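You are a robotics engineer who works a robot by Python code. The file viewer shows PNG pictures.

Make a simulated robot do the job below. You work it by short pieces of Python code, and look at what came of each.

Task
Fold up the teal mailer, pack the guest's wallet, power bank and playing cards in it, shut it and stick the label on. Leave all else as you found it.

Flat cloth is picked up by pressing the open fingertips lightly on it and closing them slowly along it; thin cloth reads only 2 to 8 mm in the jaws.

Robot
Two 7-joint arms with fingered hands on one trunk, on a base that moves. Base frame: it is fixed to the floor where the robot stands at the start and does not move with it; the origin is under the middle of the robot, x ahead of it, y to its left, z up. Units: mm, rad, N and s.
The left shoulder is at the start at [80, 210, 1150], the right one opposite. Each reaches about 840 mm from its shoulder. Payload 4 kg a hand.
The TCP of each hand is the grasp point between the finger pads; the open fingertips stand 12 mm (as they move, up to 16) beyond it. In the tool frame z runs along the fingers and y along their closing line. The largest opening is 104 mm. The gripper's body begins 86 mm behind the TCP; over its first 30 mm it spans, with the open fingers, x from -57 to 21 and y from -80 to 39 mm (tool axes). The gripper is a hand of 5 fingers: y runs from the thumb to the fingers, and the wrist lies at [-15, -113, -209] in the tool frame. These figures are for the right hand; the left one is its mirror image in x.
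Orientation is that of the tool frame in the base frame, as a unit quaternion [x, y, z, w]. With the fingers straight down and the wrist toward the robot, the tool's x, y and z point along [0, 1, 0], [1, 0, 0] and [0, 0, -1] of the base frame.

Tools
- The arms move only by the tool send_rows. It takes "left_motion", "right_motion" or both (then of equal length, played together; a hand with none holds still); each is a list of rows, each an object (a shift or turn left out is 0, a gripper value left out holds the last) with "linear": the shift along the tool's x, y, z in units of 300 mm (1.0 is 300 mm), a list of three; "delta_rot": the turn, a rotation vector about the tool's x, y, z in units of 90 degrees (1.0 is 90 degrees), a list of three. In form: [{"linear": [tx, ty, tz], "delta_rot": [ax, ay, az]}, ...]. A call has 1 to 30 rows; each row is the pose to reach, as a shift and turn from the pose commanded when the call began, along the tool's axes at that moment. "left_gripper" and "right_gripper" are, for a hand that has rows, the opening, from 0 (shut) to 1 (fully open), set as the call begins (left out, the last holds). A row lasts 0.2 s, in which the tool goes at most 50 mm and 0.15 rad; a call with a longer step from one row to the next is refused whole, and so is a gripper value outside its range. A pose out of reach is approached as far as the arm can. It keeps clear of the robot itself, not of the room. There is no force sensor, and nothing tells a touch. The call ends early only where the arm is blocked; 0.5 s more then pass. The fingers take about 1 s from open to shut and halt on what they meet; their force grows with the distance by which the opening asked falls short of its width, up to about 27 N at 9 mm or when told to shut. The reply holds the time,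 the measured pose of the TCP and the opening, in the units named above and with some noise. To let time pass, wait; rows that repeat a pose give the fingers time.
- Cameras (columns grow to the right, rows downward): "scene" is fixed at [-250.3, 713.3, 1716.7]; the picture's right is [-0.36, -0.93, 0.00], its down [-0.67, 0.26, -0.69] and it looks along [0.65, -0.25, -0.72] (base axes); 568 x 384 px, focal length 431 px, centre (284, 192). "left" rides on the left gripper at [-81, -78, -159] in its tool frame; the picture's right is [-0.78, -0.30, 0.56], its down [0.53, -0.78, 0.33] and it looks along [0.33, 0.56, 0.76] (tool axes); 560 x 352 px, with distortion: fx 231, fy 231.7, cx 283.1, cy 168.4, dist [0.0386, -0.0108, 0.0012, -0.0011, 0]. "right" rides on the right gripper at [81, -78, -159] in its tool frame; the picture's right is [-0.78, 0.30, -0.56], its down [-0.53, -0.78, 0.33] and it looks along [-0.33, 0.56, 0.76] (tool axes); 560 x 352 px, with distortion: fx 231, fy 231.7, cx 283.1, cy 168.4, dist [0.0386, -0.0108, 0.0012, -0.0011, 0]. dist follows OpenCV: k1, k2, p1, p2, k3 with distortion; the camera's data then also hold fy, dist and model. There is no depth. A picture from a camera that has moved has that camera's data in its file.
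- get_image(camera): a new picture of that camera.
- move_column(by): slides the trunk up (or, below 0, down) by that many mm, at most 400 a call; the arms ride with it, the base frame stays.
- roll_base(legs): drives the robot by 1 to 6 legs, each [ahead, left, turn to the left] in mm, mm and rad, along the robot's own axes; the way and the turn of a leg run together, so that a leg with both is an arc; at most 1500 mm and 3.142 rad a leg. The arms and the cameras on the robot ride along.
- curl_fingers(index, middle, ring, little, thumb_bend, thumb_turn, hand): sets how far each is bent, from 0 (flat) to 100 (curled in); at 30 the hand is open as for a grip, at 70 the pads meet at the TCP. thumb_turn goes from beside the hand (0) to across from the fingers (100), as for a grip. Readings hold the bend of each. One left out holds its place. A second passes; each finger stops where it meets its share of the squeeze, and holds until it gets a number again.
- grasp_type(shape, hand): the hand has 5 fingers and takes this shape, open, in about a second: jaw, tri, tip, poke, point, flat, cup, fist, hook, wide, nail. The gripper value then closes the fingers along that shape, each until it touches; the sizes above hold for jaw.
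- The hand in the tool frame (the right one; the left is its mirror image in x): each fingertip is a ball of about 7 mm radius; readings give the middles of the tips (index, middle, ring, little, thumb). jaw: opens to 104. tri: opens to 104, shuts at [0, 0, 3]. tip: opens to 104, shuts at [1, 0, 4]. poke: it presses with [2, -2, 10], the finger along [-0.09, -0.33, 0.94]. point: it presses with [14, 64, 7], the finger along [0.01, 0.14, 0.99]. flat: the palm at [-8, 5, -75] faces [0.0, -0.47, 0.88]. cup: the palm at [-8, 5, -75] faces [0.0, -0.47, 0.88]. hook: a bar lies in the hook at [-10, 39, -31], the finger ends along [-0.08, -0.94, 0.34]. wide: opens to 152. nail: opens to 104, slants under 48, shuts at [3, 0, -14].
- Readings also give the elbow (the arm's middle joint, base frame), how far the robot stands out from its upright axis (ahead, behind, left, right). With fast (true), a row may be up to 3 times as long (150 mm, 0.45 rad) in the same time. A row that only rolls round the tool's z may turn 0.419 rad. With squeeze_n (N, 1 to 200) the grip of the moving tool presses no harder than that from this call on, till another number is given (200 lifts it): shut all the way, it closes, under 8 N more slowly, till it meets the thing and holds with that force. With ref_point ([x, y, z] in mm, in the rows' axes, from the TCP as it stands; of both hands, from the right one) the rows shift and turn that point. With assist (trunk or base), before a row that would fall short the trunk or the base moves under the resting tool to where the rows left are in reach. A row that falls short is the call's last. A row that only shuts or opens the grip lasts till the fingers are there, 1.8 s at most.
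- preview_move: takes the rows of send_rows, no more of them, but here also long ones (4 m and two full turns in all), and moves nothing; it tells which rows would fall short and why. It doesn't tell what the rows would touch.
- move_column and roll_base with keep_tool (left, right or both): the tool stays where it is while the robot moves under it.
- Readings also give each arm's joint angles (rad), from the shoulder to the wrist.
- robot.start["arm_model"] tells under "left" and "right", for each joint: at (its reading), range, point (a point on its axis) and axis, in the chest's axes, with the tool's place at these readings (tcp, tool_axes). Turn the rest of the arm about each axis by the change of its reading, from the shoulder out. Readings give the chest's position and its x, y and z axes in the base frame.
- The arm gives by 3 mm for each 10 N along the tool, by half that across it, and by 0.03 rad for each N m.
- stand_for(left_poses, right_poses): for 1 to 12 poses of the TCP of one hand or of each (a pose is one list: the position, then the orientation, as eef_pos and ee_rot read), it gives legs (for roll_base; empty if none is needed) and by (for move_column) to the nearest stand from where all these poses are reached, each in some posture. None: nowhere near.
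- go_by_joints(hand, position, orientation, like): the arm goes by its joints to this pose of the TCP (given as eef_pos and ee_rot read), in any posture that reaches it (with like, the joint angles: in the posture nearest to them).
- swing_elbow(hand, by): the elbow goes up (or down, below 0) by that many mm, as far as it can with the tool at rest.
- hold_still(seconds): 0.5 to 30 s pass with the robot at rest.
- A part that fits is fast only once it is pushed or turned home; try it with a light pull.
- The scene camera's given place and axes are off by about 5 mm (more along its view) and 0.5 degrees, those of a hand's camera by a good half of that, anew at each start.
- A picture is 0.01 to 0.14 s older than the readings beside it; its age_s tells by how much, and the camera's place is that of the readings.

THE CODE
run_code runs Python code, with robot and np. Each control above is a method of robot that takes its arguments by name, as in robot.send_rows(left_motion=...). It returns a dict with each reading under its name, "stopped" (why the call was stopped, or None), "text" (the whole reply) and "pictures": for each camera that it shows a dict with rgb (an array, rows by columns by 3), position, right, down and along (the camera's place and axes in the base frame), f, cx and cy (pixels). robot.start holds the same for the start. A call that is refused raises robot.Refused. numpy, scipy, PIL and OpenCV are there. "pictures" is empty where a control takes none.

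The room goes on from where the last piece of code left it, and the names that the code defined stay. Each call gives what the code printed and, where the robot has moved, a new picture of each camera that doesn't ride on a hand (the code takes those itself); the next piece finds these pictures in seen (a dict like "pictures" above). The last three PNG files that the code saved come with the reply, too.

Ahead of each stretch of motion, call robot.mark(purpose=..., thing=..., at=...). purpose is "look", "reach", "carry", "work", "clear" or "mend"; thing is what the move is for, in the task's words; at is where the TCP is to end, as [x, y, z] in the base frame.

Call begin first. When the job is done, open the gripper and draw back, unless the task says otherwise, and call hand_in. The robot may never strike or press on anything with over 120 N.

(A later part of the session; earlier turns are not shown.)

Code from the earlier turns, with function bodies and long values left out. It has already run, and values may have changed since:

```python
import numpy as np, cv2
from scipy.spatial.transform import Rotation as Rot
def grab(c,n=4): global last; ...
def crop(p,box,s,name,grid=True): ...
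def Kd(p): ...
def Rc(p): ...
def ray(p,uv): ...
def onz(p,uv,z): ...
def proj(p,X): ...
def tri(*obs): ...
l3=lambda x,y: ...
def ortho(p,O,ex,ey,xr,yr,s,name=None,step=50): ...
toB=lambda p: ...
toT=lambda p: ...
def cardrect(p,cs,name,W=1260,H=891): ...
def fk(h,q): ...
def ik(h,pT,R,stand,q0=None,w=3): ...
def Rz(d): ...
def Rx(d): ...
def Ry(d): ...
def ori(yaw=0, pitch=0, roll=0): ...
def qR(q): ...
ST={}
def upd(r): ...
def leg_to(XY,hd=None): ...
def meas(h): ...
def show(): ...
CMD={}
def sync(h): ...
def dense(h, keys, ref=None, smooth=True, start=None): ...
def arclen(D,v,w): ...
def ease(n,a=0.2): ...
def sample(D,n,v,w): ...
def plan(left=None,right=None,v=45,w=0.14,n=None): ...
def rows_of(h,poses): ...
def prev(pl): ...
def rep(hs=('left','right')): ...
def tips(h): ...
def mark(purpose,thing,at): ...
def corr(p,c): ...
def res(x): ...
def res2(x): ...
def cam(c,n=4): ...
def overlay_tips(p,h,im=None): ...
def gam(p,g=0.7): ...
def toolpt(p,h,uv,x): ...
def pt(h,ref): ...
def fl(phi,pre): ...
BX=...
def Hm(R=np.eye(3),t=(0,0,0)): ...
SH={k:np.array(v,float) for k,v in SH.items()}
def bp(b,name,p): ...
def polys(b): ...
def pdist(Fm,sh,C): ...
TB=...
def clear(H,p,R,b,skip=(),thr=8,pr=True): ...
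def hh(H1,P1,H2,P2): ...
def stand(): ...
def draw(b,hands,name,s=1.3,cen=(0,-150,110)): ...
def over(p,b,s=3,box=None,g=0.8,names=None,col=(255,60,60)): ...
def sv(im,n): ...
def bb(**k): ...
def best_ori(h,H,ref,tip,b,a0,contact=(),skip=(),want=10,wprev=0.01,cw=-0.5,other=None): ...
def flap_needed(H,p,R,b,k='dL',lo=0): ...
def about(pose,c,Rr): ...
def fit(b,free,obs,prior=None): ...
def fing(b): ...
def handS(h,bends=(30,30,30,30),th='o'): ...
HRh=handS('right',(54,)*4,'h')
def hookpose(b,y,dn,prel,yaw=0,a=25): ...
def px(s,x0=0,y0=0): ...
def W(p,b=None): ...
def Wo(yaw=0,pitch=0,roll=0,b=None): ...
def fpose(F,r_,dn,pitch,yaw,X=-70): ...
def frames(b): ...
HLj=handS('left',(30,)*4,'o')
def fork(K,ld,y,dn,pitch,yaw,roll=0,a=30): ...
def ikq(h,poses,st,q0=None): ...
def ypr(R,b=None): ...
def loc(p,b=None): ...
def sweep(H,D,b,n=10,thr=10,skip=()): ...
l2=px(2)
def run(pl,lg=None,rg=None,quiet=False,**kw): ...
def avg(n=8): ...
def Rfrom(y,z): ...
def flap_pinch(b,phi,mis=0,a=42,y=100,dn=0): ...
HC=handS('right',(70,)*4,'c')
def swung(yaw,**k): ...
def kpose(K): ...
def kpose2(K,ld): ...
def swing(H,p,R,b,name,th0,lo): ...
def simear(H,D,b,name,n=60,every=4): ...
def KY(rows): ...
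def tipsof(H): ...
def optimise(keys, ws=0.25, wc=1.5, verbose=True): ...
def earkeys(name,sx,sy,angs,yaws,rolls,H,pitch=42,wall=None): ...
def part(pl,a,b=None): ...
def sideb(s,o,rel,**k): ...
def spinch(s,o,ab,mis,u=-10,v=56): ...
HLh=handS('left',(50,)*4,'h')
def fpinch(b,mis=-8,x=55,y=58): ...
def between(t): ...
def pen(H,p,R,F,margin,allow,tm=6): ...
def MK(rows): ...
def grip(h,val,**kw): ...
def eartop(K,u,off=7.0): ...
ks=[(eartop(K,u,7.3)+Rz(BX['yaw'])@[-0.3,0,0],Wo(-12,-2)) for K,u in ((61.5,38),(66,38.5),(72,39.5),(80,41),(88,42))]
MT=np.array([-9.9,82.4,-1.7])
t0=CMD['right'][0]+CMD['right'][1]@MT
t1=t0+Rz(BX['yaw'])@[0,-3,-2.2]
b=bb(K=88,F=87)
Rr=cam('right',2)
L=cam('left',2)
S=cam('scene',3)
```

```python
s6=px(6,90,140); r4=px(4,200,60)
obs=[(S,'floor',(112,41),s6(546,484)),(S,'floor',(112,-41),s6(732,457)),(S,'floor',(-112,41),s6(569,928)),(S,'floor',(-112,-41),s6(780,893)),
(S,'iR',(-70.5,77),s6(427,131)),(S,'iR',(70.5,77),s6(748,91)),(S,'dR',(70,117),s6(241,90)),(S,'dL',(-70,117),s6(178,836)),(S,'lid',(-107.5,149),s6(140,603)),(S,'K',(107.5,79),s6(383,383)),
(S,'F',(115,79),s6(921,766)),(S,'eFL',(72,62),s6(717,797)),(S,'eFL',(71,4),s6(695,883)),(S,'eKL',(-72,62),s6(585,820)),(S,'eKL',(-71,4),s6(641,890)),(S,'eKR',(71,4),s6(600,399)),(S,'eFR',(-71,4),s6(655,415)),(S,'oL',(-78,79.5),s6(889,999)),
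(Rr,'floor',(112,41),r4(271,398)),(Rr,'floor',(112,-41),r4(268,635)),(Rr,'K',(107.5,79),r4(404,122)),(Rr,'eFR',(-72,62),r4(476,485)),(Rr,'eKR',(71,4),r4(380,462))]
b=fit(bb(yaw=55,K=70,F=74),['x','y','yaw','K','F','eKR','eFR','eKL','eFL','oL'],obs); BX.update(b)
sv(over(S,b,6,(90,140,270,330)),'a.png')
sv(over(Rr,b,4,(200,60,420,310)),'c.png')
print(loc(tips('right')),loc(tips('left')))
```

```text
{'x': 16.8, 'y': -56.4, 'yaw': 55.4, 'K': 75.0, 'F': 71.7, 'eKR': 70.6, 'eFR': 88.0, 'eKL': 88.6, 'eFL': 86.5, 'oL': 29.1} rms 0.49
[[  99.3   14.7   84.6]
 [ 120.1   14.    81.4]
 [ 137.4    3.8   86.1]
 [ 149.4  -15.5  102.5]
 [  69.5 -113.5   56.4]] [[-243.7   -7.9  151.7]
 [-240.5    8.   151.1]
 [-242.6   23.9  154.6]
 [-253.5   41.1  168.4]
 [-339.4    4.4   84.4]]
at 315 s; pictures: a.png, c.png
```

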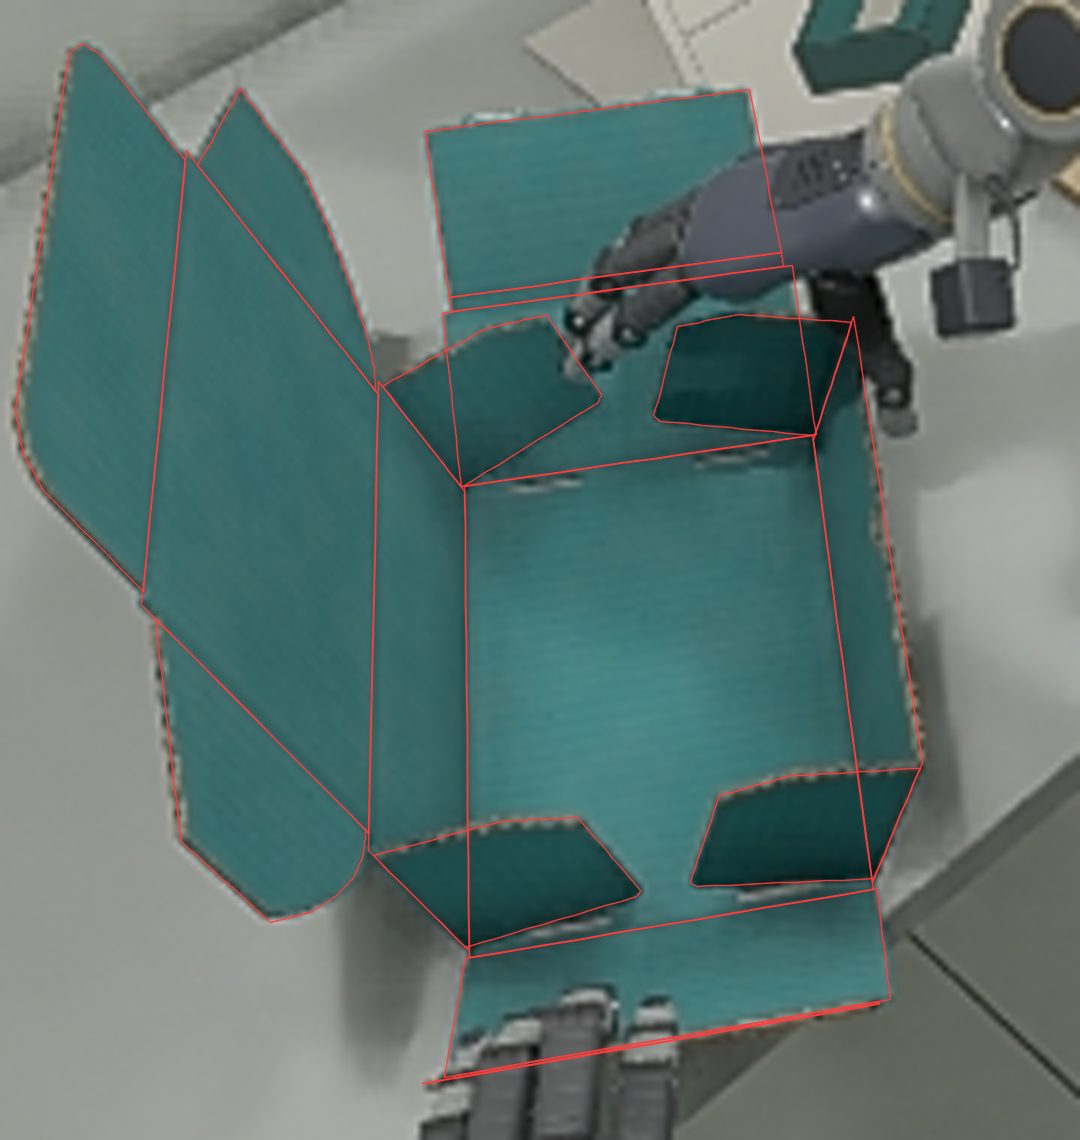

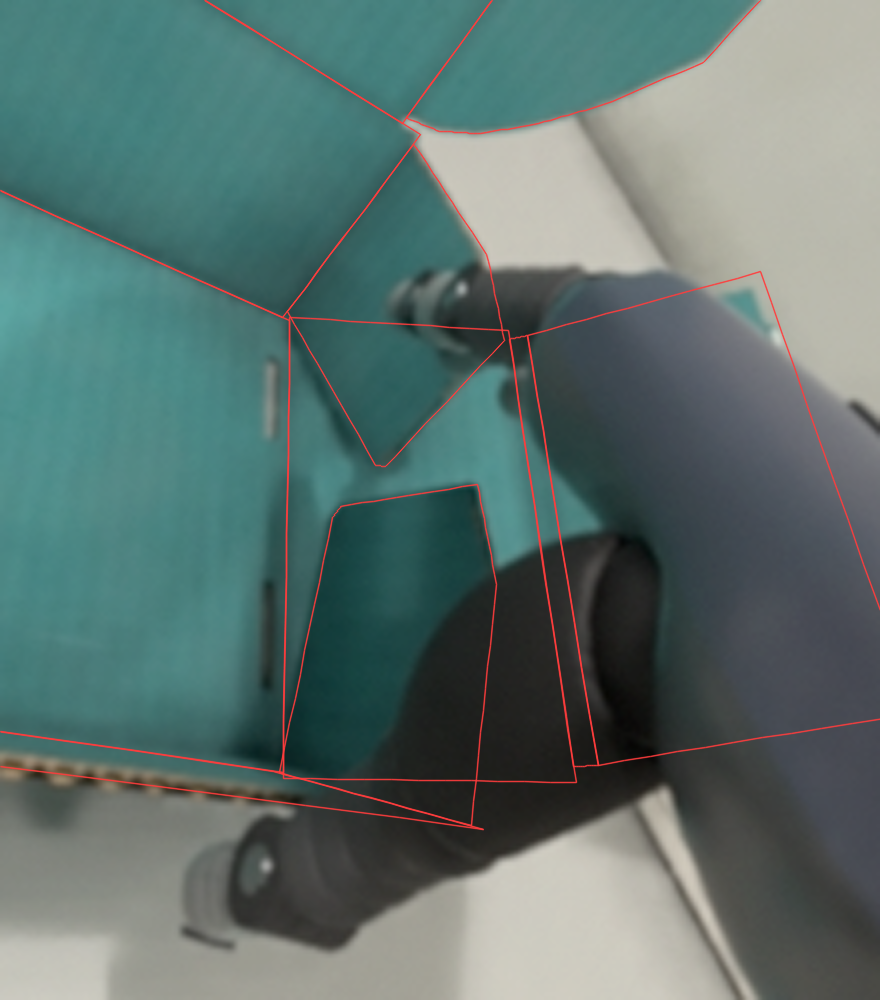

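```python
def earpinch(b,side,phi,mis,u=52,v=46,name='eKR',dz=0):
    Fm=frames(b)[name][:3,:3]; sg=np.sign(SH[name][:,0].sum())
    z=-np.cos(np.radians(phi))*Fm[:,1]-np.sin(np.radians(phi))*Fm[:,0]*sg
    R=Rfrom(side*Fm[:,2],z)@Rx(mis)
    return bp(b,name,(sg*u,v,0))+[0,0,dz],R
bU=bb(K=91,eKR=91)
LR=[(W([-100,-10,85]),Wo(-90,25)),(W([-150,-10,100]),Wo(-90,40)),(W([-115,-10,40]),Wo(-90,0))]
for nm,side,phi,mis in (('a',-1,25,0),('a',-1,25,-15),('a',-1,25,12),('b',1,35,25),('b',1,45,25),('b',1,35,-25),('b',1,45,-25)):
    P1=earpinch(BX,side,phi,mis); P2=earpinch(bU,side,phi,mis)
    print(nm,phi,mis,ypr(P2[1],BX).round(),'turn',np.degrees(Rot.from_matrix(CMD['right'][1].T@P1[1]).magnitude()).round(),'|',clear(HRh,*P1,BX,thr=14),'|',clear(HC,*P2,bU,thr=14),'| hh',[hh(HC,P2,HLj,P)[0] for P in LR])
    ikq('right',[('p1',P1),('p2',P2)],stand(),ST['right_joint angles'])
```

```text
a 25 0 [-91.  -0.  26.] turn 56.0 | oR:10(ring3) iR:11(little1) | eFR:-5(little3) eKR:-2(middle3) | hh [60, 84, 83]
   p1 err 0 [-0.28, 1.31, 0.3, 0.23, -0.43, -0.96, 0.6] elb [ 141. -326.  264.] wr [ 84. -31. 270.] d 592
   p2 err 0 [-0.58, 1.01, 0.8, 0.83, -0.76, -0.89, 0.83] elb [  76. -400.  188.] wr [  82. -103.  228.] d 533
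a 25 -15 [-91.  15.  26.] turn 57.0 |  | eFR:-9(little1) eKR:-2(thumb3) lid:7(camera) tuck:10(camera) | hh [4, 24, 25]
   p1 err 0 [-0.48, 1.08, 0.6, 0.64, -0.78, -0.83, 0.61] elb [  95. -377.  203.] wr [ 63. -80. 239.] d 557
   p2 err 0 [-0.64, 0.88, 0.62, 0.88, -1.02, -0.8, 1.23] elb [  83. -429.  155.] wr [  39. -134.  195.] d 526
a 25 12 [-91. -12.  26.] turn 59.0 | oR:6(ring3) sR:10(little3) iR:2(little1) | eFR:-3(little3) eKR:-2(index3) | hh [103, 130, 127]
   p1 err 21 [-0.2, 1.42, -0.11, 0.03, 0.09, -0.99, 0.54] elb [ 168. -311.  295.] wr [105. -17. 281.] d 599
   p2 err 0 [-0.46, 1.13, 0.86, 0.68, -0.64, -1.0, 0.66] elb [  91. -369.  219.] wr [115. -70. 245.] d 552
b 35 25 [ 89. -25. -36.] turn 122.0 | eKR:14(thumb3) | K:14(little3) eFR:6(thenar) eKR:-4(middle3) lid:14(little3) | hh [83, 140, 101]
   p1 err 65 [-0.13, 1.43, -0.61, 0.03, 1.06, -1.35, -2.79] elb [ 199. -305.  301.] wr [144. -10. 284.] d 599
   p2 err 1 [-0.07, 1.36, -0.46, 0.06, 1.11, -1.21, -2.66] elb [ 212. -310.  278.] wr [174. -13. 248.] d 599
b 45 25 [ 89. -25. -46.] turn 119.0 | eKR:13(thumb2) | eFR:-2(thumb2) eKR:-4(middle3) | hh [82, 139, 100]
   p1 err 56 [-0.08, 1.4, -0.49, 0.03, 1.09, -1.33, -2.88] elb [ 211. -306.  292.] wr [173.  -9. 270.] d 599
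   p2 err 0 [0.06, 1.2, -0.66, 0.33, 1.41, -1.16, -2.68] elb [ 254. -326.  236.] wr [201. -31. 222.] d 585
b 35 -25 [ 89.  25. -36.] turn 130.0 | eKR:14(index2) oR:10(thumb3) sR:12(thumb2) iR:1(palm) | eFR:-1(index1) eKR:-3(thumb3) iR:-14(flange) | hh [135, 196, 146]
   p1 err 190 [-0.04, 1.41, -0.51, 0.03, 1.22, -1.71, -2.81] elb [ 222. -306.  293.] wr [196.  -7. 271.] d 599
   p2 err 122 [0.03, 1.32, -0.25, 0.03, 1.2, -1.61, -2.82] elb [ 237. -313.  267.] wr [238. -16. 223.] d 599
b 45 -25 [ 89.  25. -46.] turn 132.0 | eKR:14(index2) oR:11(thumb3) sR:12(thumb2) iR:-7(palm) | eFR:-11(index1) eKR:-3(thumb3) iR:-24(flange) | hh [134, 196, 145]
   p1 err 185 [-0.01, 1.39, -0.45, 0.03, 1.24, -1.71, -2.91] elb [ 229. -307.  286.] wr [212.  -8. 260.] d 599
   p2 err 117 [0.05, 1.3, -0.2, 0.03, 1.22, -1.61, -2.96] elb [ 242. -316.  259.] wr [250. -20. 208.] d 599
at 315 s; pictures: none, as the robot has not moved
```

```python
for phi in (28,32,36):
    P1=earpinch(BX,-1,phi,0); P2=earpinch(bU,-1,phi,0)
    print(phi,clear(HRh,*P1,BX,thr=14),'|',clear(HC,*P2,bU,thr=14),[hh(HC,P2,HLj,P)[0] for P in LR])
PH=31
P1=earpinch(BX,-1,PH,0,u=50); pc=CMD['right']
up=(pc[0]+[0,0,48]+Rz(BX['yaw'])@[0,-3,0],pc[1])
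ks=[(P1[0]-72*P1[1][:,2],P1[1]),(P1[0]-40*P1[1][:,2],P1[1]),P1]
D=dense('right',ks,start=up); sweep(HRh,D,BX,n=10,thr=14)
P2=earpinch(bU,-1,PH,0,u=50)
prev(plan(right=dense('right',[up]+ks+[P2]),v=35))
```

```text
28 oR:9(ring3) sR:14(little3) iR:10(little1) | eFR:-5(little3) eKR:-1(index3) [61, 85, 83]
32 oR:8(ring3) sR:12(little3) iR:8(little1) | eFR:-5(little3) eKR:-1(index3) [63, 86, 83]
36 oR:7(ring3) sR:10(little3) iR:6(little1) | eFR:-5(little3) eKR:-2(middle3) [65, 88, 83]
   0 [ 87. -66. 115.] 
   44 [106. -52. 119.] 
   89 [122. -37. 122.] 
   133 [134. -23. 124.] 
   177 [142.  -9. 126.] 
   222 [146.   3. 126.] 
   266 [148.  14. 127.] 
   310 [145.  23. 127.] 
   355 [139.  33.  98.] 
   399 [132.  43.  58.] oR:8(ring3) sR:13(little3) iR:9(little1)
preview 16 rows: every row is in reach
right fingertips at the last pose, as now bent (base frame): [[609.0, 676.0, 899.0], [611.0, 660.0, 885.0], [603.0, 643.0, 879.0], [587.0, 622.0, 885.0], [480.0, 698.0, 885.0]]
at 318 s; pictures: scene
```

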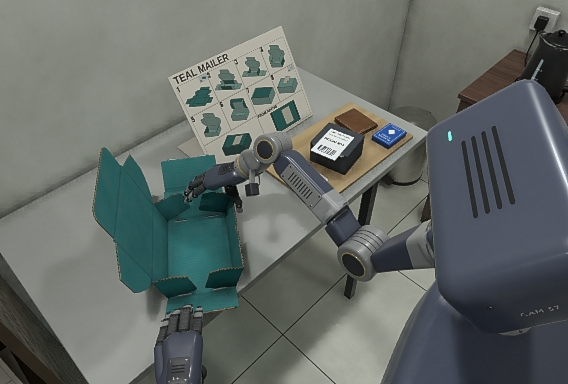

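```python
mark('mend','teal mailer',P1[0])
run(plan(right=dense('right',[up]),v=35),quiet=True)
run(plan(right=dense('right',ks[:2]),v=35),rg=0.36)
print(ST['right_fingertips'],ST['right_bend'])
Rr=cam('right',2); S=cam('scene',2)
sv(over(S,BX,6,(90,140,270,330)),'a.png')
sv(over(Rr,BX,2),'c.png')
```

```text
right at [68.3 76.6 95.5] err [ 0.2  0.3 -0.8] rot err deg [ 0.2  0.2 -0.3] w 38.4 elb [ 166.7 -326.8  236.4] q [-0.2, 1.22, 0.05, 0.51, -0.08, -1.1, 0.58]
[[5.9, 26.1, 3.9], [-11.2, 26.7, 3.4], [-28.0, 26.4, 0.5], [-42.2, 28.1, -12.4], [-0.5, -26.7, 3.1]] [56.0, 56.0, 56.0, 55.0, 55.0, 100.0]
at 324 s; pictures: scene, a.png, c.png
```

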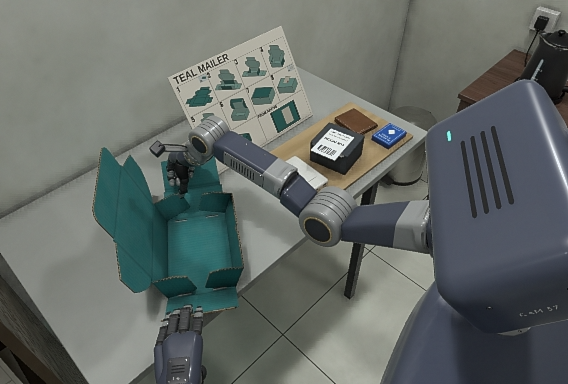

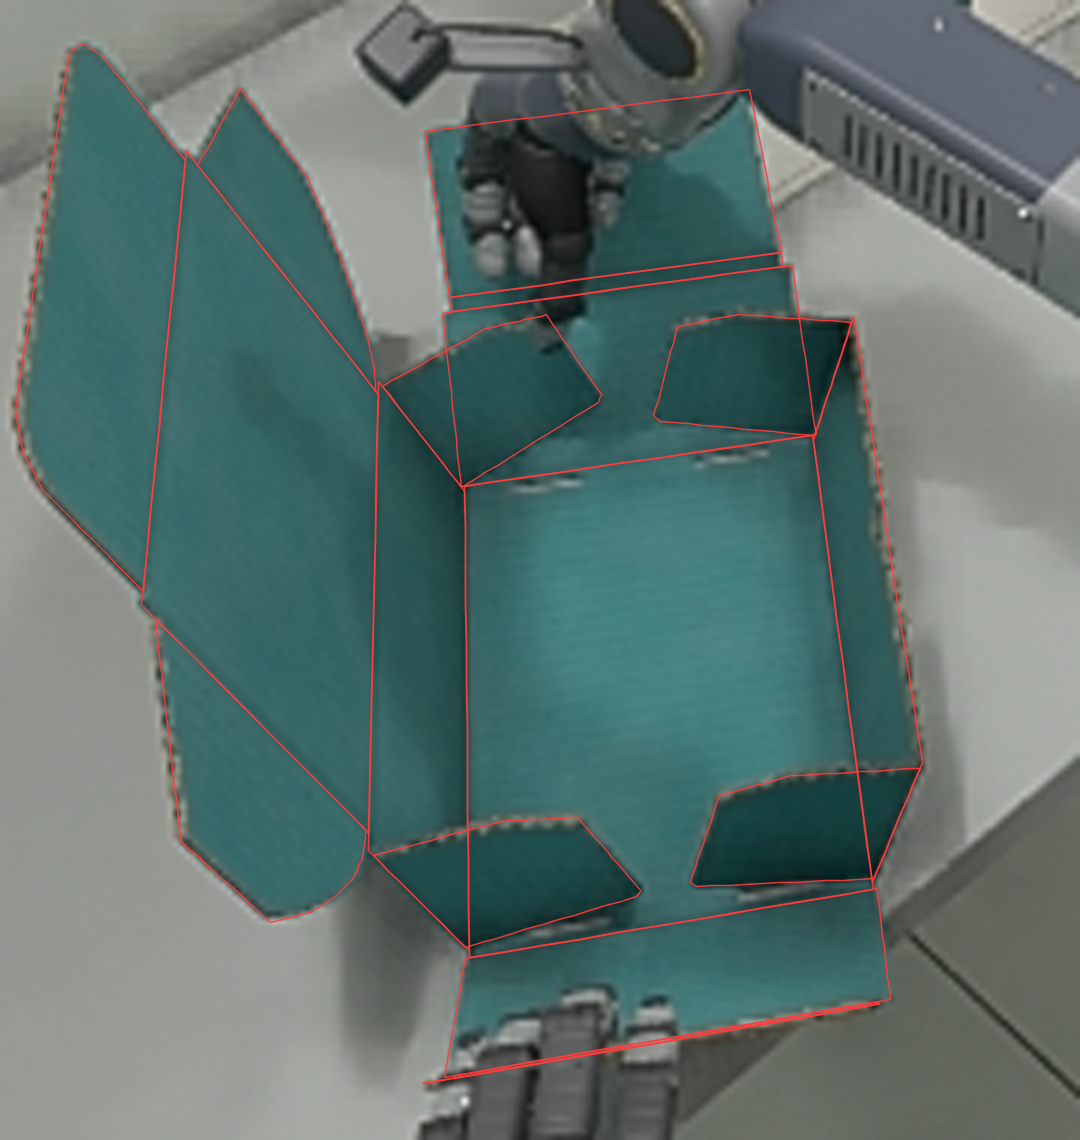

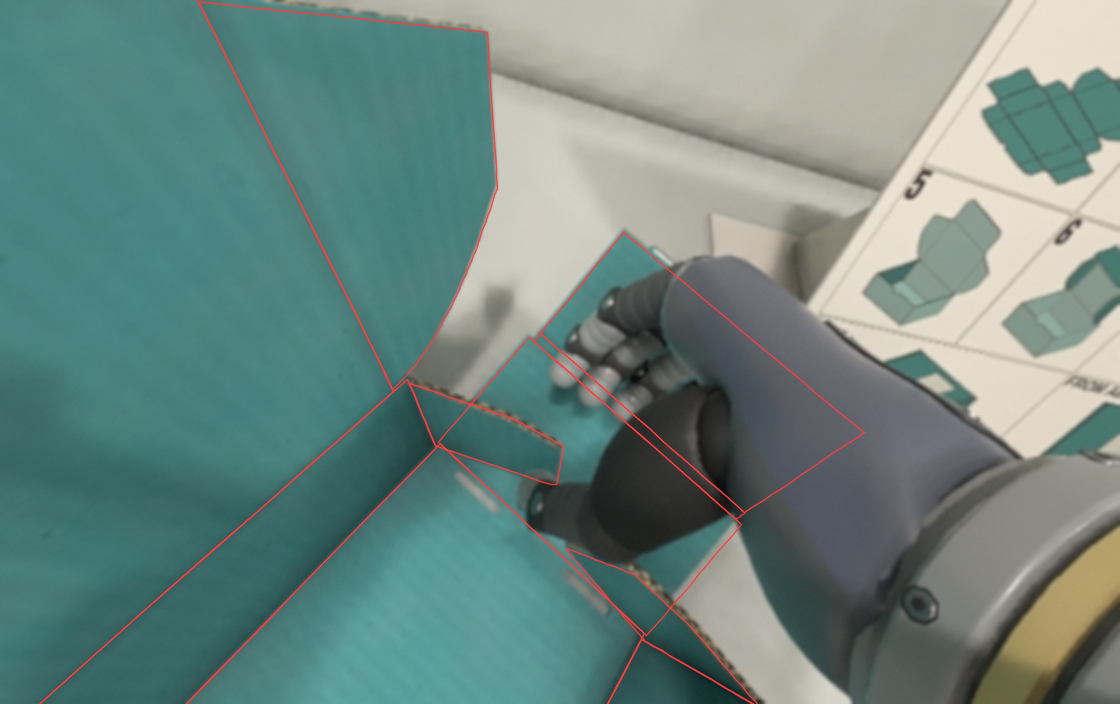

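```python
run(plan(right=dense('right',[P1]),v=22),quiet=True)
grip('right',0.0)
Pm=earpinch(bb(K=82,eKR=88),-1,PH,0,u=50); P2=earpinch(bb(K=91.5,eKR=91),-1,PH,0,u=50); P3=(P2[0]+[0,0,-3],P2[1])
mark('work','teal mailer',P3[0])
if ST['right_width']<8: run(plan(right=dense('right',[Pm,P2,P3]),v=10,w=0.09))
Rr=cam('right',1); S=cam('scene',1); L=cam('left',1)
b=bb(K=92,eKR=91)
sv(over(S,b,6,(90,140,270,330)),'a.png')
sv(over(L,b,2),'b.png')
sv(over(Rr,b,2),'c.png')
```

```text
right width 0.9 [71.0, 71.0, 71.0, 71.0, 68.0, 100.0]
right at [61.3 53.3 45.6] err [0.7 1.4 2.4] rot err deg [ 0.4 -0.1 -0. ] w 0.1 elb [ 166.5 -400.2  138.1] q [-0.28, 0.82, 0.05, 0.93, -0.26, -0.93, 1.11]
at 334 s; pictures: scene, a.png, b.png, c.png
```

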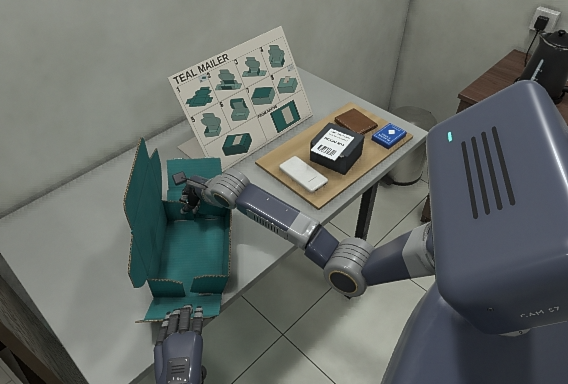

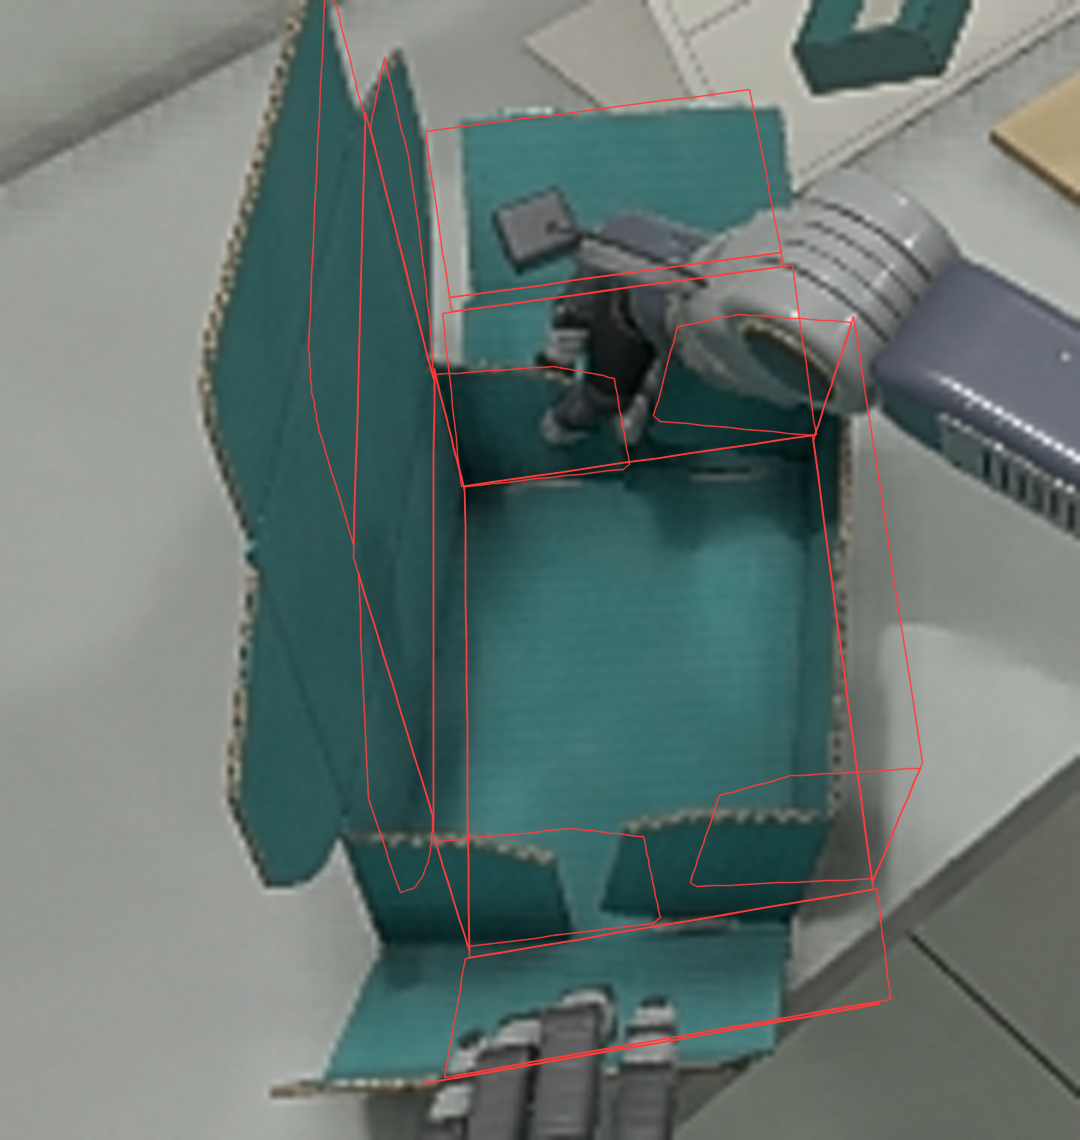

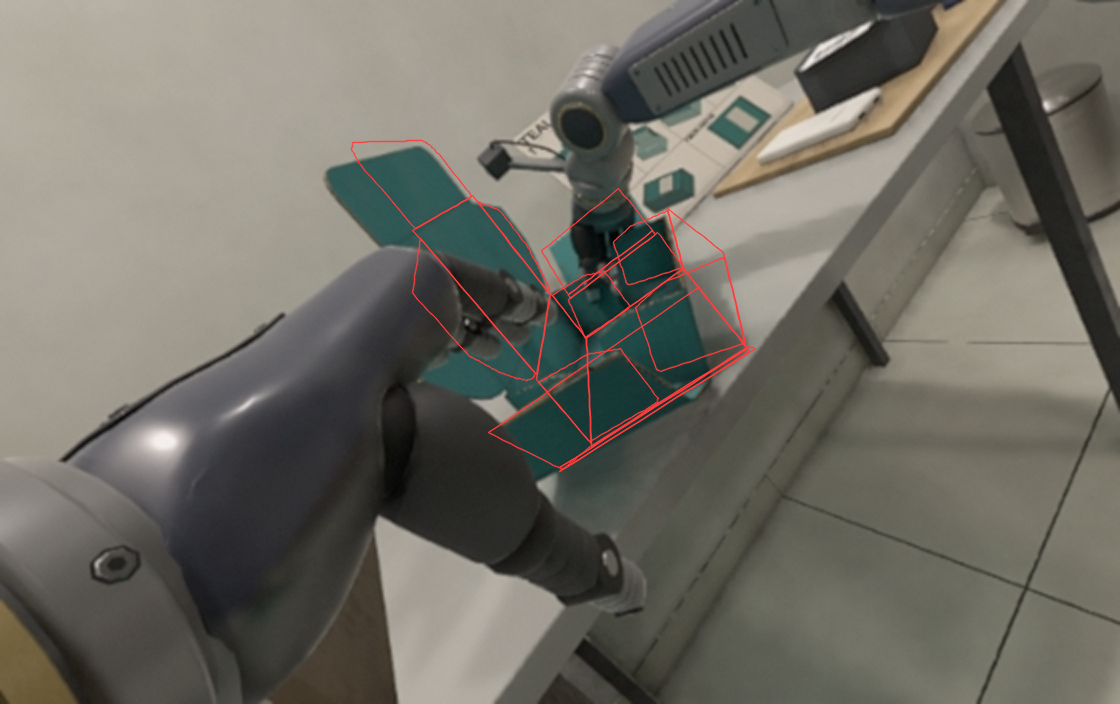

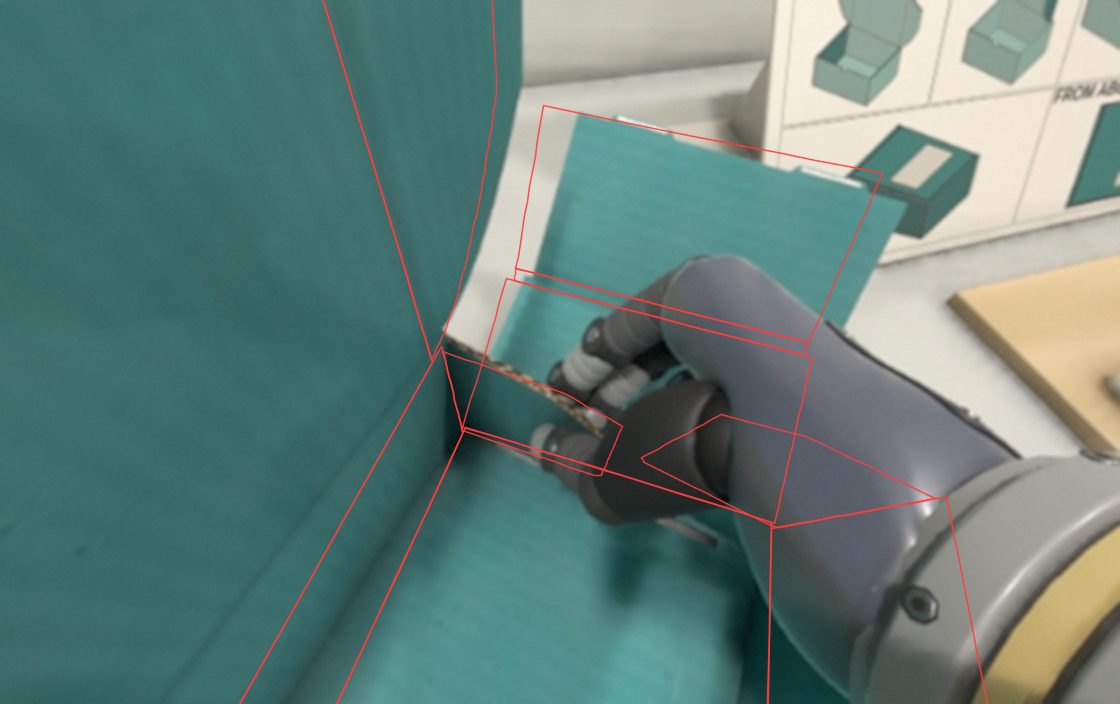

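```python
Rr=cam('right',2); S=cam('scene',3); L=cam('left',2)
obs=[(S,'floor',(112,41),s6(545,485)),(S,'floor',(112,-41),s6(726,472)),(S,'floor',(-112,-41),s6(697,928)),
(S,'iR',(-70.5,77),s6(461,121)),(S,'iR',(70.5,77),s6(780,108)),(S,'dR',(70,117),s6(398,48)),(S,'dL',(-70,117),s6(231,797)),(S,'lid',(-107.5,149),s6(245,548)),
(S,'F',(115,79),s6(835,815)),(S,'eFL',(72,62),s6(622,830)),(S,'eFL',(71,4),s6(602,908)),(S,'eKL',(-72,62),s6(556,856)),(S,'eKL',(-71,4),s6(572,937)),(S,'eKL',(0,75.5),s6(345,836)),(S,'oL',(-78,79.5),s6(773,1050)),(S,'oL',(78,79.5),s6(330,1075)),(S,'iL',(70.5,77),s6(272,1092)),
(Rr,'iR',(-70.5,77),l2(579,113)),(Rr,'iR',(70.5,77),l2(908,203)),(Rr,'eKR',(0,75.5),l2(444,337))]
b=fit(bb(yaw=46,K=92,F=76,x=0,y=-45,eKR=97),['x','y','yaw','K','F','lid','eKL','eFL','oL','sL'],obs); BX.update(b)
sv(over(S,b,6,(90,140,270,330)),'a.png')
sv(over(L,b,4,(200,100,400,260)),'b.png')
print(loc(tips('right')),loc(tips('left')))
```

```text
{'x': 1.2, 'y': -49.4, 'yaw': 47.9, 'K': 91.1, 'F': 72.7, 'lid': 0.3, 'eKL': 88.2, 'eFL': 85.9, 'oL': 28.9, 'sL': 22.6} rms 1.13
[[120.3  32.6  46.2]
 [120.6  16.8  36.7]
 [118.2   0.9  30.7]
 [124.  -18.2  32.4]
 [108.5  26.8  44.6]] [[-235.6  -55.9  151.6]
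 [-234.5  -39.8  151. ]
 [-238.7  -24.2  154.5]
 [-251.8   -8.6  168.3]
 [-332.1  -56.3   84.3]]
at 339 s; pictures: a.png, b.png
```

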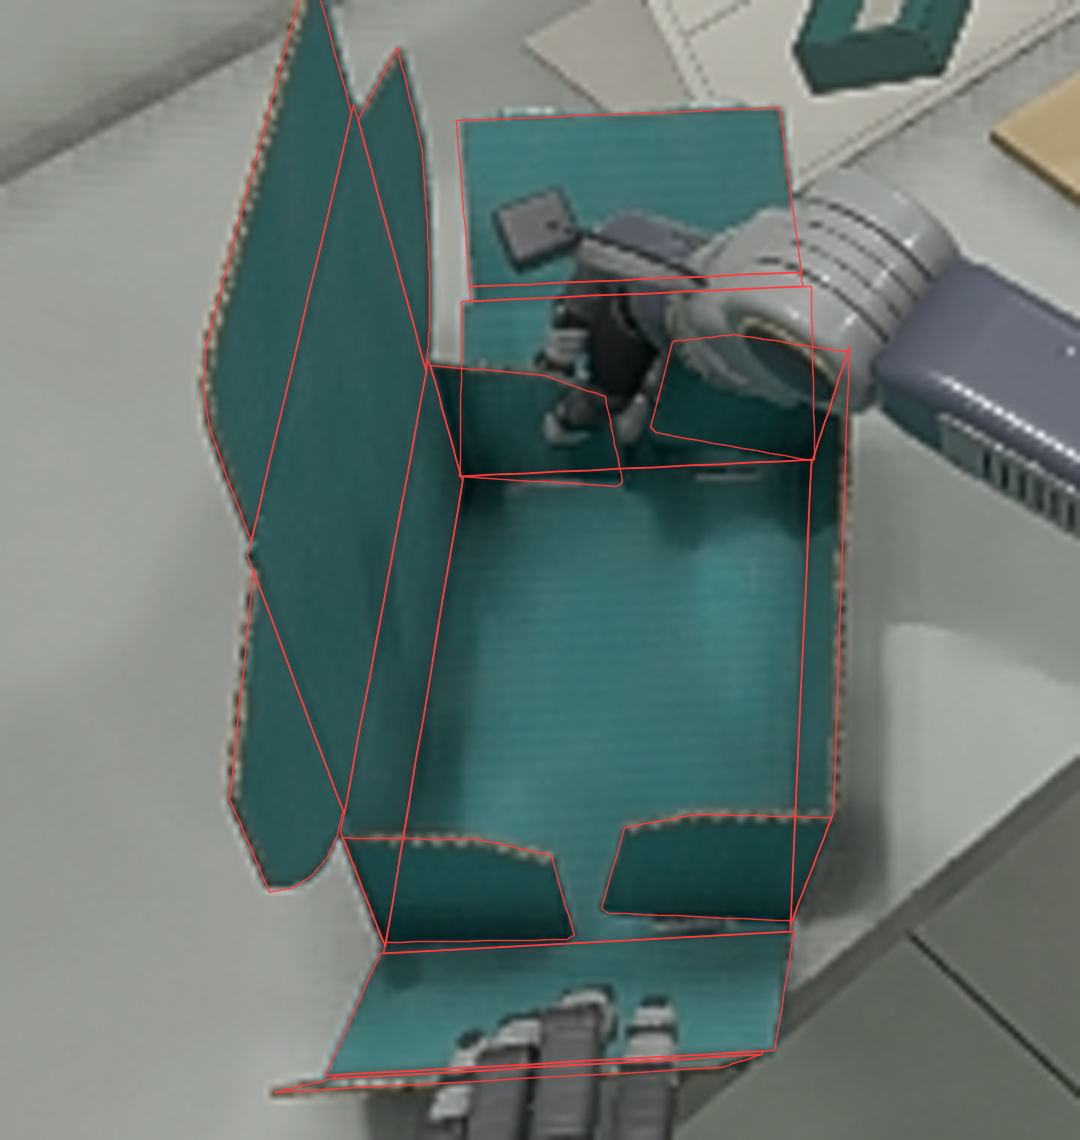

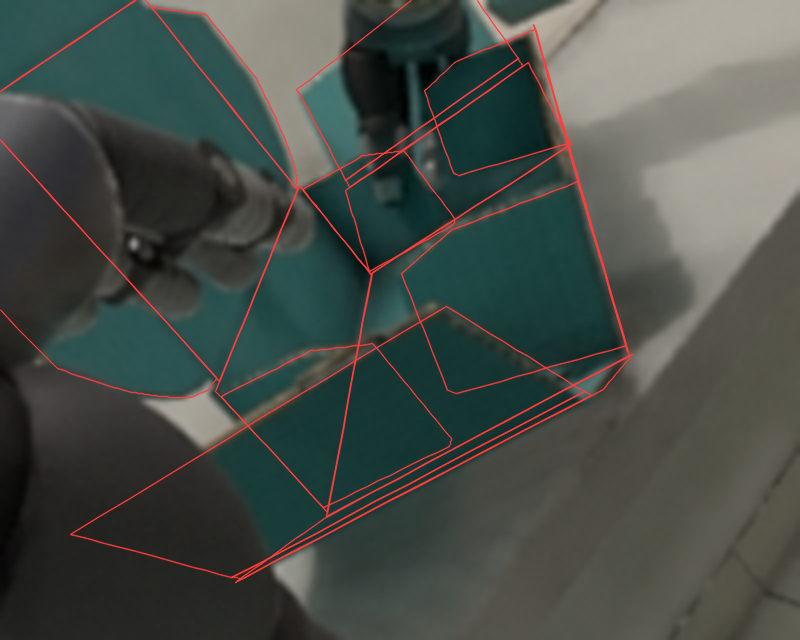

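```python
S=cam('scene');L=cam('left');Rr=cam('right')
sv(over(S,BX,4,(60,100,360,384)),'s4.png'); sv(over(L,BX,2),'l2.png'); sv(over(Rr,BX,2),'r2.png')
```

```text
at 346 s; pictures: s4.png, l2.png, r2.png
```

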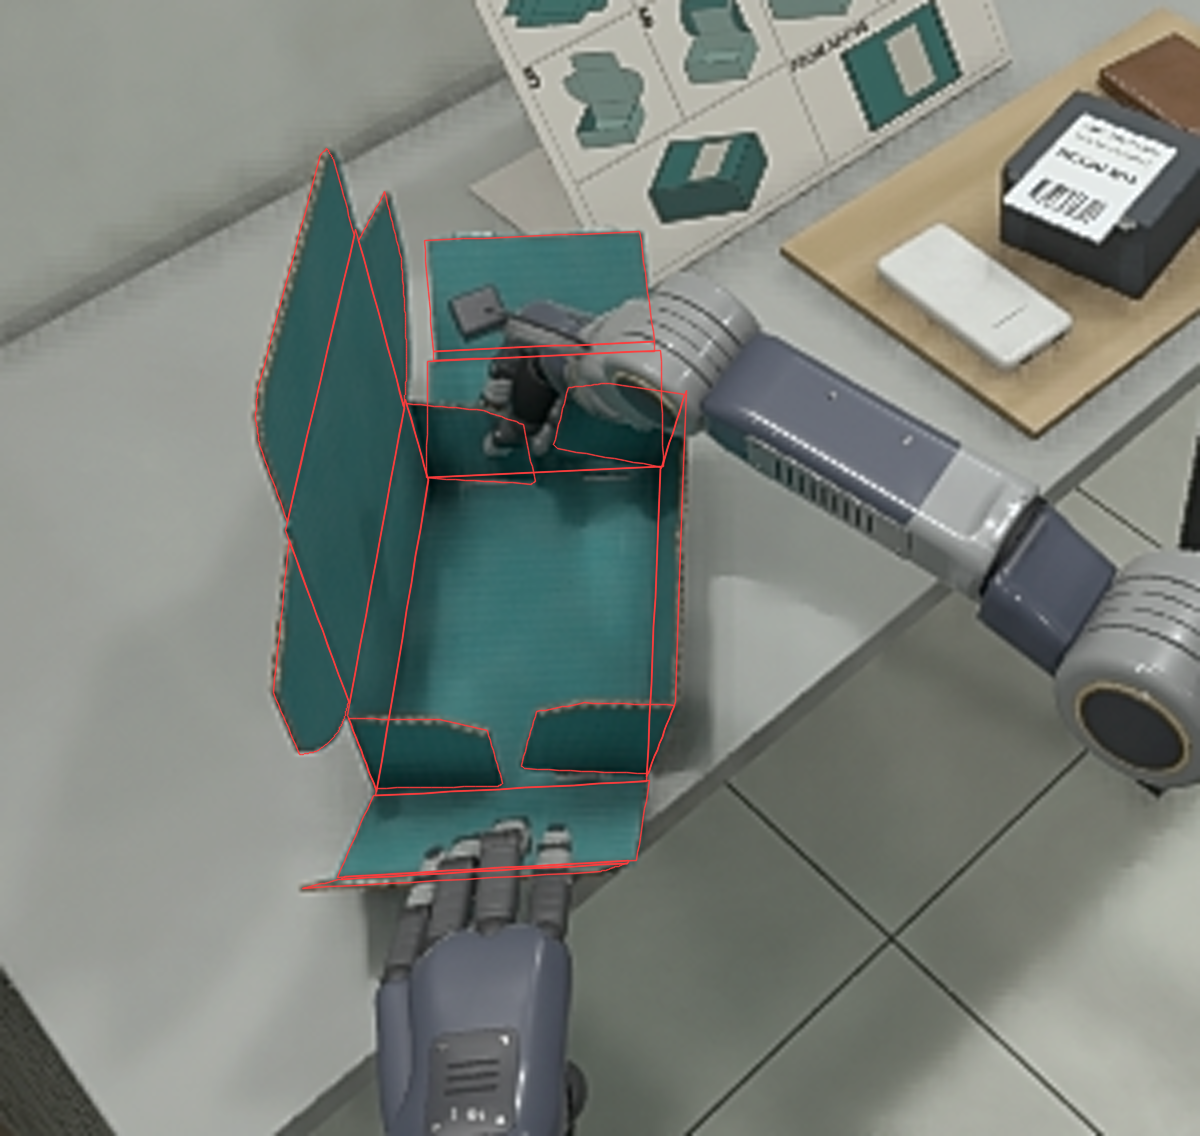

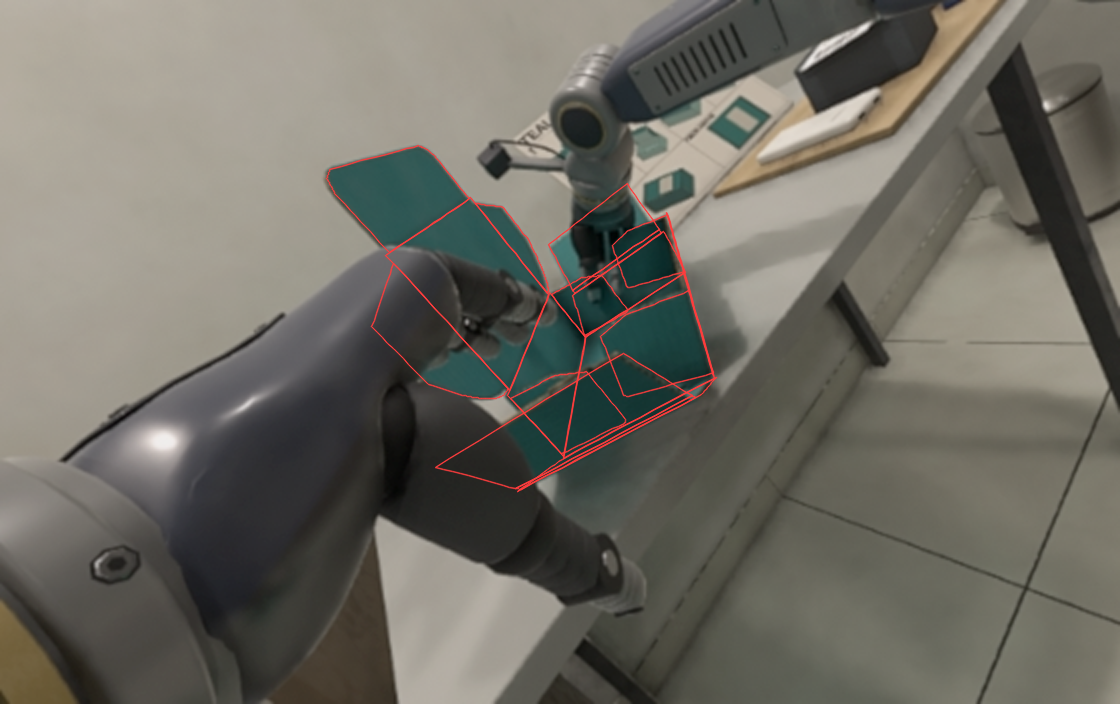

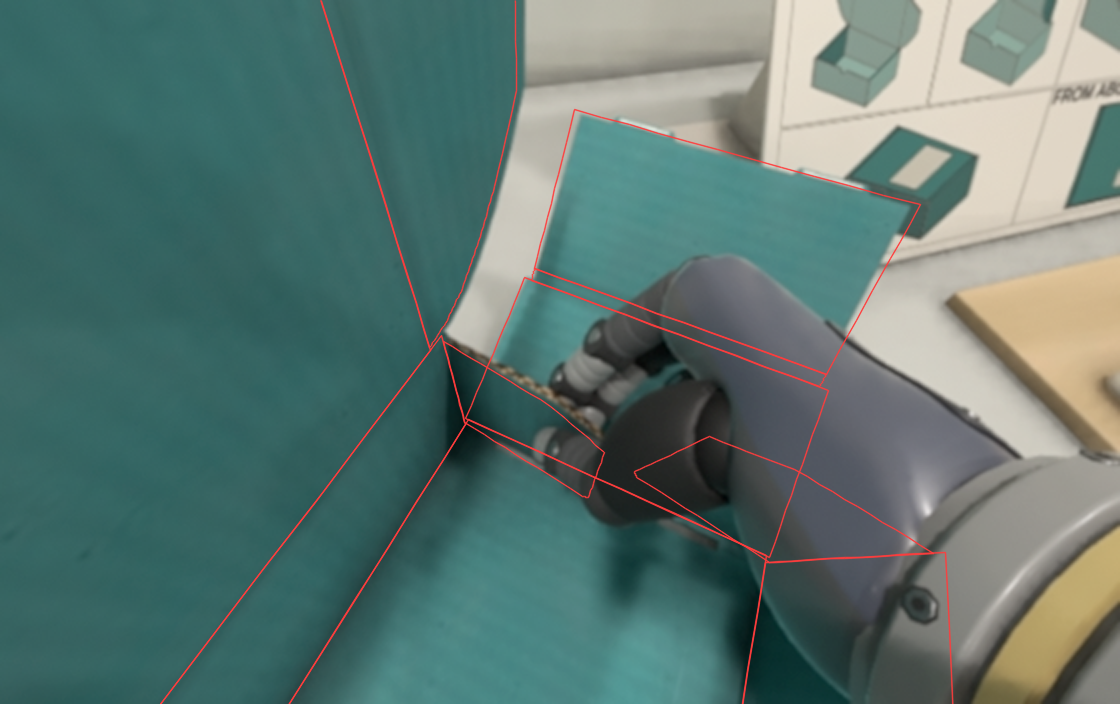

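```python
for k in ('oL','sL','iL','eFL','dL','lid','tuck','F'): print(k,SH[k].round(1).tolist())
print(TB)
print(tipsof(HLh),tipsof(HLj))
for side in (1,-1):
    p,R=earpinch(BX,side,20,0,u=42,v=52,name='eFL'); print(side,loc(p),ypr(R,BX))
show(); print(ST['left_bend'],ST['right_bend'])
```

```text
oL [[-78.0, 0.0], [78.0, 0.0], [78.0, 79.5], [-78.0, 79.5]]
sL [[-74.0, 0.0], [74.0, 0.0], [74.0, 6.5], [-74.0, 6.5]]
iL [[-74.0, 0.0], [74.0, 0.0], [70.5, 77.0], [-70.5, 77.0]]
eFL [[0.0, 3.0], [69.0, 3.0], [72.0, 6.0], [72.0, 62.0], [48.0, 73.0], [0.0, 75.5]]
dL [[0.0, 141.0], [-70.0, 117.0], [-70.0, 63.0], [-52.0, 37.0], [-38.0, 22.0], [-24.0, 10.0], [-12.0, 4.0], [0.0, 2.0]]
lid [[-107.5, 0.0], [107.5, 0.0], [107.5, 149.0], [-107.5, 149.0]]
tuck [[-102.0, 0.0], [102.0, 0.0], [102.0, 55.0], [96.0, 67.0], [84.0, 73.0], [-84.0, 73.0], [-96.0, 67.0], [-102.0, 55.0]]
F [[-115.0, 0.0], [115.0, 0.0], [115.0, 79.0], [-115.0, 79.0]]
{'o': [(-45, -55), (-55, -22), (-60, 2)], 'h': [(-32, -55), (-35, -22), (-28.5, 2.7)], 'c': [(-24, -54), (-20, -20), (-8, 3)], 'n': [(-46, -62), (-52, -31), (-28, -15)], 'w': [(-55, -65), (-72, -38), (-84, -14)]}
{'index': array([-6. , 32.8,  3.8,  7.5]), 'middle': array([11. , 32.8,  3.8,  7.5]), 'ring': array([27. , 32.8, -0.2,  7.5]), 'little': array([ 43. ,  32.8, -14.2,   7.5]), 'thumb': array([  0. , -28.5,   2.7,   8. ])} {'index': array([-6. , 59. ,  3. ,  7.5]), 'middle': array([11. , 59. ,  3. ,  7.5]), 'ring': array([27. , 59. , -1. ,  7.5]), 'little': array([ 43. ,  59. , -15. ,   7.5]), 'thumb': array([  0., -60.,   2.,   8.])}
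1 [-118.   -52.    63.6] [-86.1   1.2  -2.7]
-1 [-118.   -52.    63.6] [93.9 -1.2  2.7]
base [  16.  -681.3] 0.42 chest z 358.1
left [-150.  -296.5  119.8] w 96.9 elb [-149.2 -666.8   72.1] q [0.632, -0.204, -0.031, 2.251, 1.171, -1.477, -1.031]
right [61.3 53.3 45.6] w 0.1 elb [ 166.5 -400.2  138.1] q [-0.276, 0.822, 0.054, 0.927, -0.265, -0.932, 1.11]
[31.0, 30.0, 30.0, 30.0, 34.0, 97.0] [71.0, 71.0, 72.0, 72.0, 68.0, 100.0]
at 346 s; pictures: none, as the robot has not moved
```

```python
def fl(F,phi=20): return earpinch(bb(F=F),1,phi,0,u=42,v=52,name='eFL')
p0,R0=fl(BX['F'])
keys=KY([(-255,-54,145,-87,20,-1),(-190,-53,146,-86,8,-2),(-128,-53,112,-86,2,-2.7)])+[(p0,R0)]
D1=dense('left',keys); sweep(HLh,D1,BX,n=12,thr=14)
pl1=plan(left=D1); prev(pl1)
Fs=np.linspace(BX['F'],90.5,5)[1:]
D2=dense('left',[fl(f) for f in Fs],start=(p0,R0))
for f in Fs:
    p,R=fl(f); print(round(f),loc(p),ypr(R,BX),clear(HLh,p,R,bb(F=f),thr=25), hh(HLh,(p,R),HC,CMD['right']))
```

```text
0 [-285.  -53.  120.] 
   36 [-282.  -53.  131.] 
   73 [-273.  -54.  139.] 
   109 [-261.  -54.  144.] 
   145 [-245.  -54.  145.] 
   181 [-219.  -54.  146.] 
   218 [-192.  -53.  146.] 
   254 [-167.  -53.  141.] 
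   290 [-143.  -53.  128.] 
   326 [-128.  -53.  112.] 
   363 [-121.  -52.   91.] 
   399 [-118.  -52.   64.] 
preview 8 rows: every row is in reach
left fingertips at the last pose, as now bent (base frame): [[342.0, 665.0, 904.0], [347.0, 681.0, 902.0], [351.0, 697.0, 906.0], [353.0, 714.0, 924.0], [229.0, 700.0, 903.0]]
77 [-118.   -47.3   61.5] [-86.1   0.9  -7.2] eFL:20(thumb3) eKL:22(little3) (77, np.str_('palm'), np.str_('wrist'))
82 [-118.   -42.7   59.1] [-86.1   0.6 -11.6] eFL:20(thumb3) eKL:20(little3) (83, np.str_('palm'), np.str_('wrist'))
86 [-118.   -38.3   56.3] [-86.    0.3 -16. ] eFL:20(thumb3) eKL:20(little3) dL:22(flange) oL:23(thumb3) (90, np.str_('palm'), np.str_('wrist'))
90 [-118.   -34.2   53.1] [-85.9  -0.  -20.5] eFL:20(thumb3) eKL:20(little3) lid:20(palm) dL:7(flange) oL:20(thumb3) (97, np.str_('palm'), np.str_('wrist'))
at 349 s; pictures: scene
```

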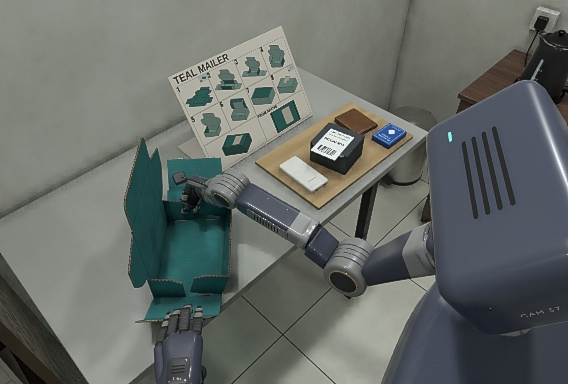

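```python
def fl(F,phi=4): return earpinch(bb(F=F),1,phi,0,u=44,v=54,name='eFL')
p0,R0=fl(BX['F']); print(loc(p0),ypr(R0,BX))
keys=KY([(-255,-54,145,-87,20,3),(-190,-56,146,-86,8,8),(-128,-60,112,-86,2,13)])+[(p0,R0)]
D1=dense('left',keys); sweep(HLh,D1,BX,n=8,thr=14)
for f in np.linspace(BX['F'],90.5,4):
    p,R=fl(f); print(round(f),loc(p),ypr(R,BX),clear(HLh,p,R,bb(F=f),thr=19), hh(HLh,(p,R),HC,CMD['right']))
pl1=plan(left=D1)
mark('reach','teal mailer: left front ear',p0)
run(pl1,lg=0.42)
S=cam('scene');L=cam('left')
sv(over(S,BX,4,(60,100,360,384)),'s4.png'); sv(over(L,BX,2),'l2.png')
print([loc(t) for t in tips('left')])
```

```text
[-118.2  -50.7   66.1] [-85.8   1.3  13.3]
   0 [-285.  -53.  120.] 
   57 [-277.  -53.  136.] 
   114 [-259.  -54.  145.] 
   171 [-229.  -55.  146.] 
   228 [-188.  -56.  146.] 
   285 [-148.  -61.  132.] 
   342 [-126.  -58.  106.] 
   399 [-118.  -51.   66.] 
73 [-118.2  -50.7   66.1] [-85.8   1.3  13.3]  (65, np.str_('palm'), np.str_('wrist'))
79 [-118.2  -44.1   63.1] [-85.9   0.8   7.4]  (70, np.str_('palm'), np.str_('wrist'))
85 [-118.2  -37.9   59.4] [-85.9   0.4   1.4]  (77, np.str_('palm'), np.str_('wrist'))
90 [-118.2  -32.1   55.1] [-85.9  -0.   -4.5]  (85, np.str_('palm'), np.str_('wrist'))
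left at [ -38.8 -170.6   65.9] err [ 1.6  0.5 -0.2] rot err deg [-0.1  0.1 -0. ] w 41.6 elb [-214.4 -481.4   80.5] q [0.07, 0.47, -0.53, 1.79, 0.16, -1.49, -0.21]
[array([-88.6, -54.3,  61.3]), array([-88.4, -38.3,  64.5]), array([-88.7, -22.8,  72.7]), array([-88.6, -10.3,  89. ]), array([-146.4,  -53.3,   61.7])]
at 351 s; pictures: scene, s4.png, l2.png
```

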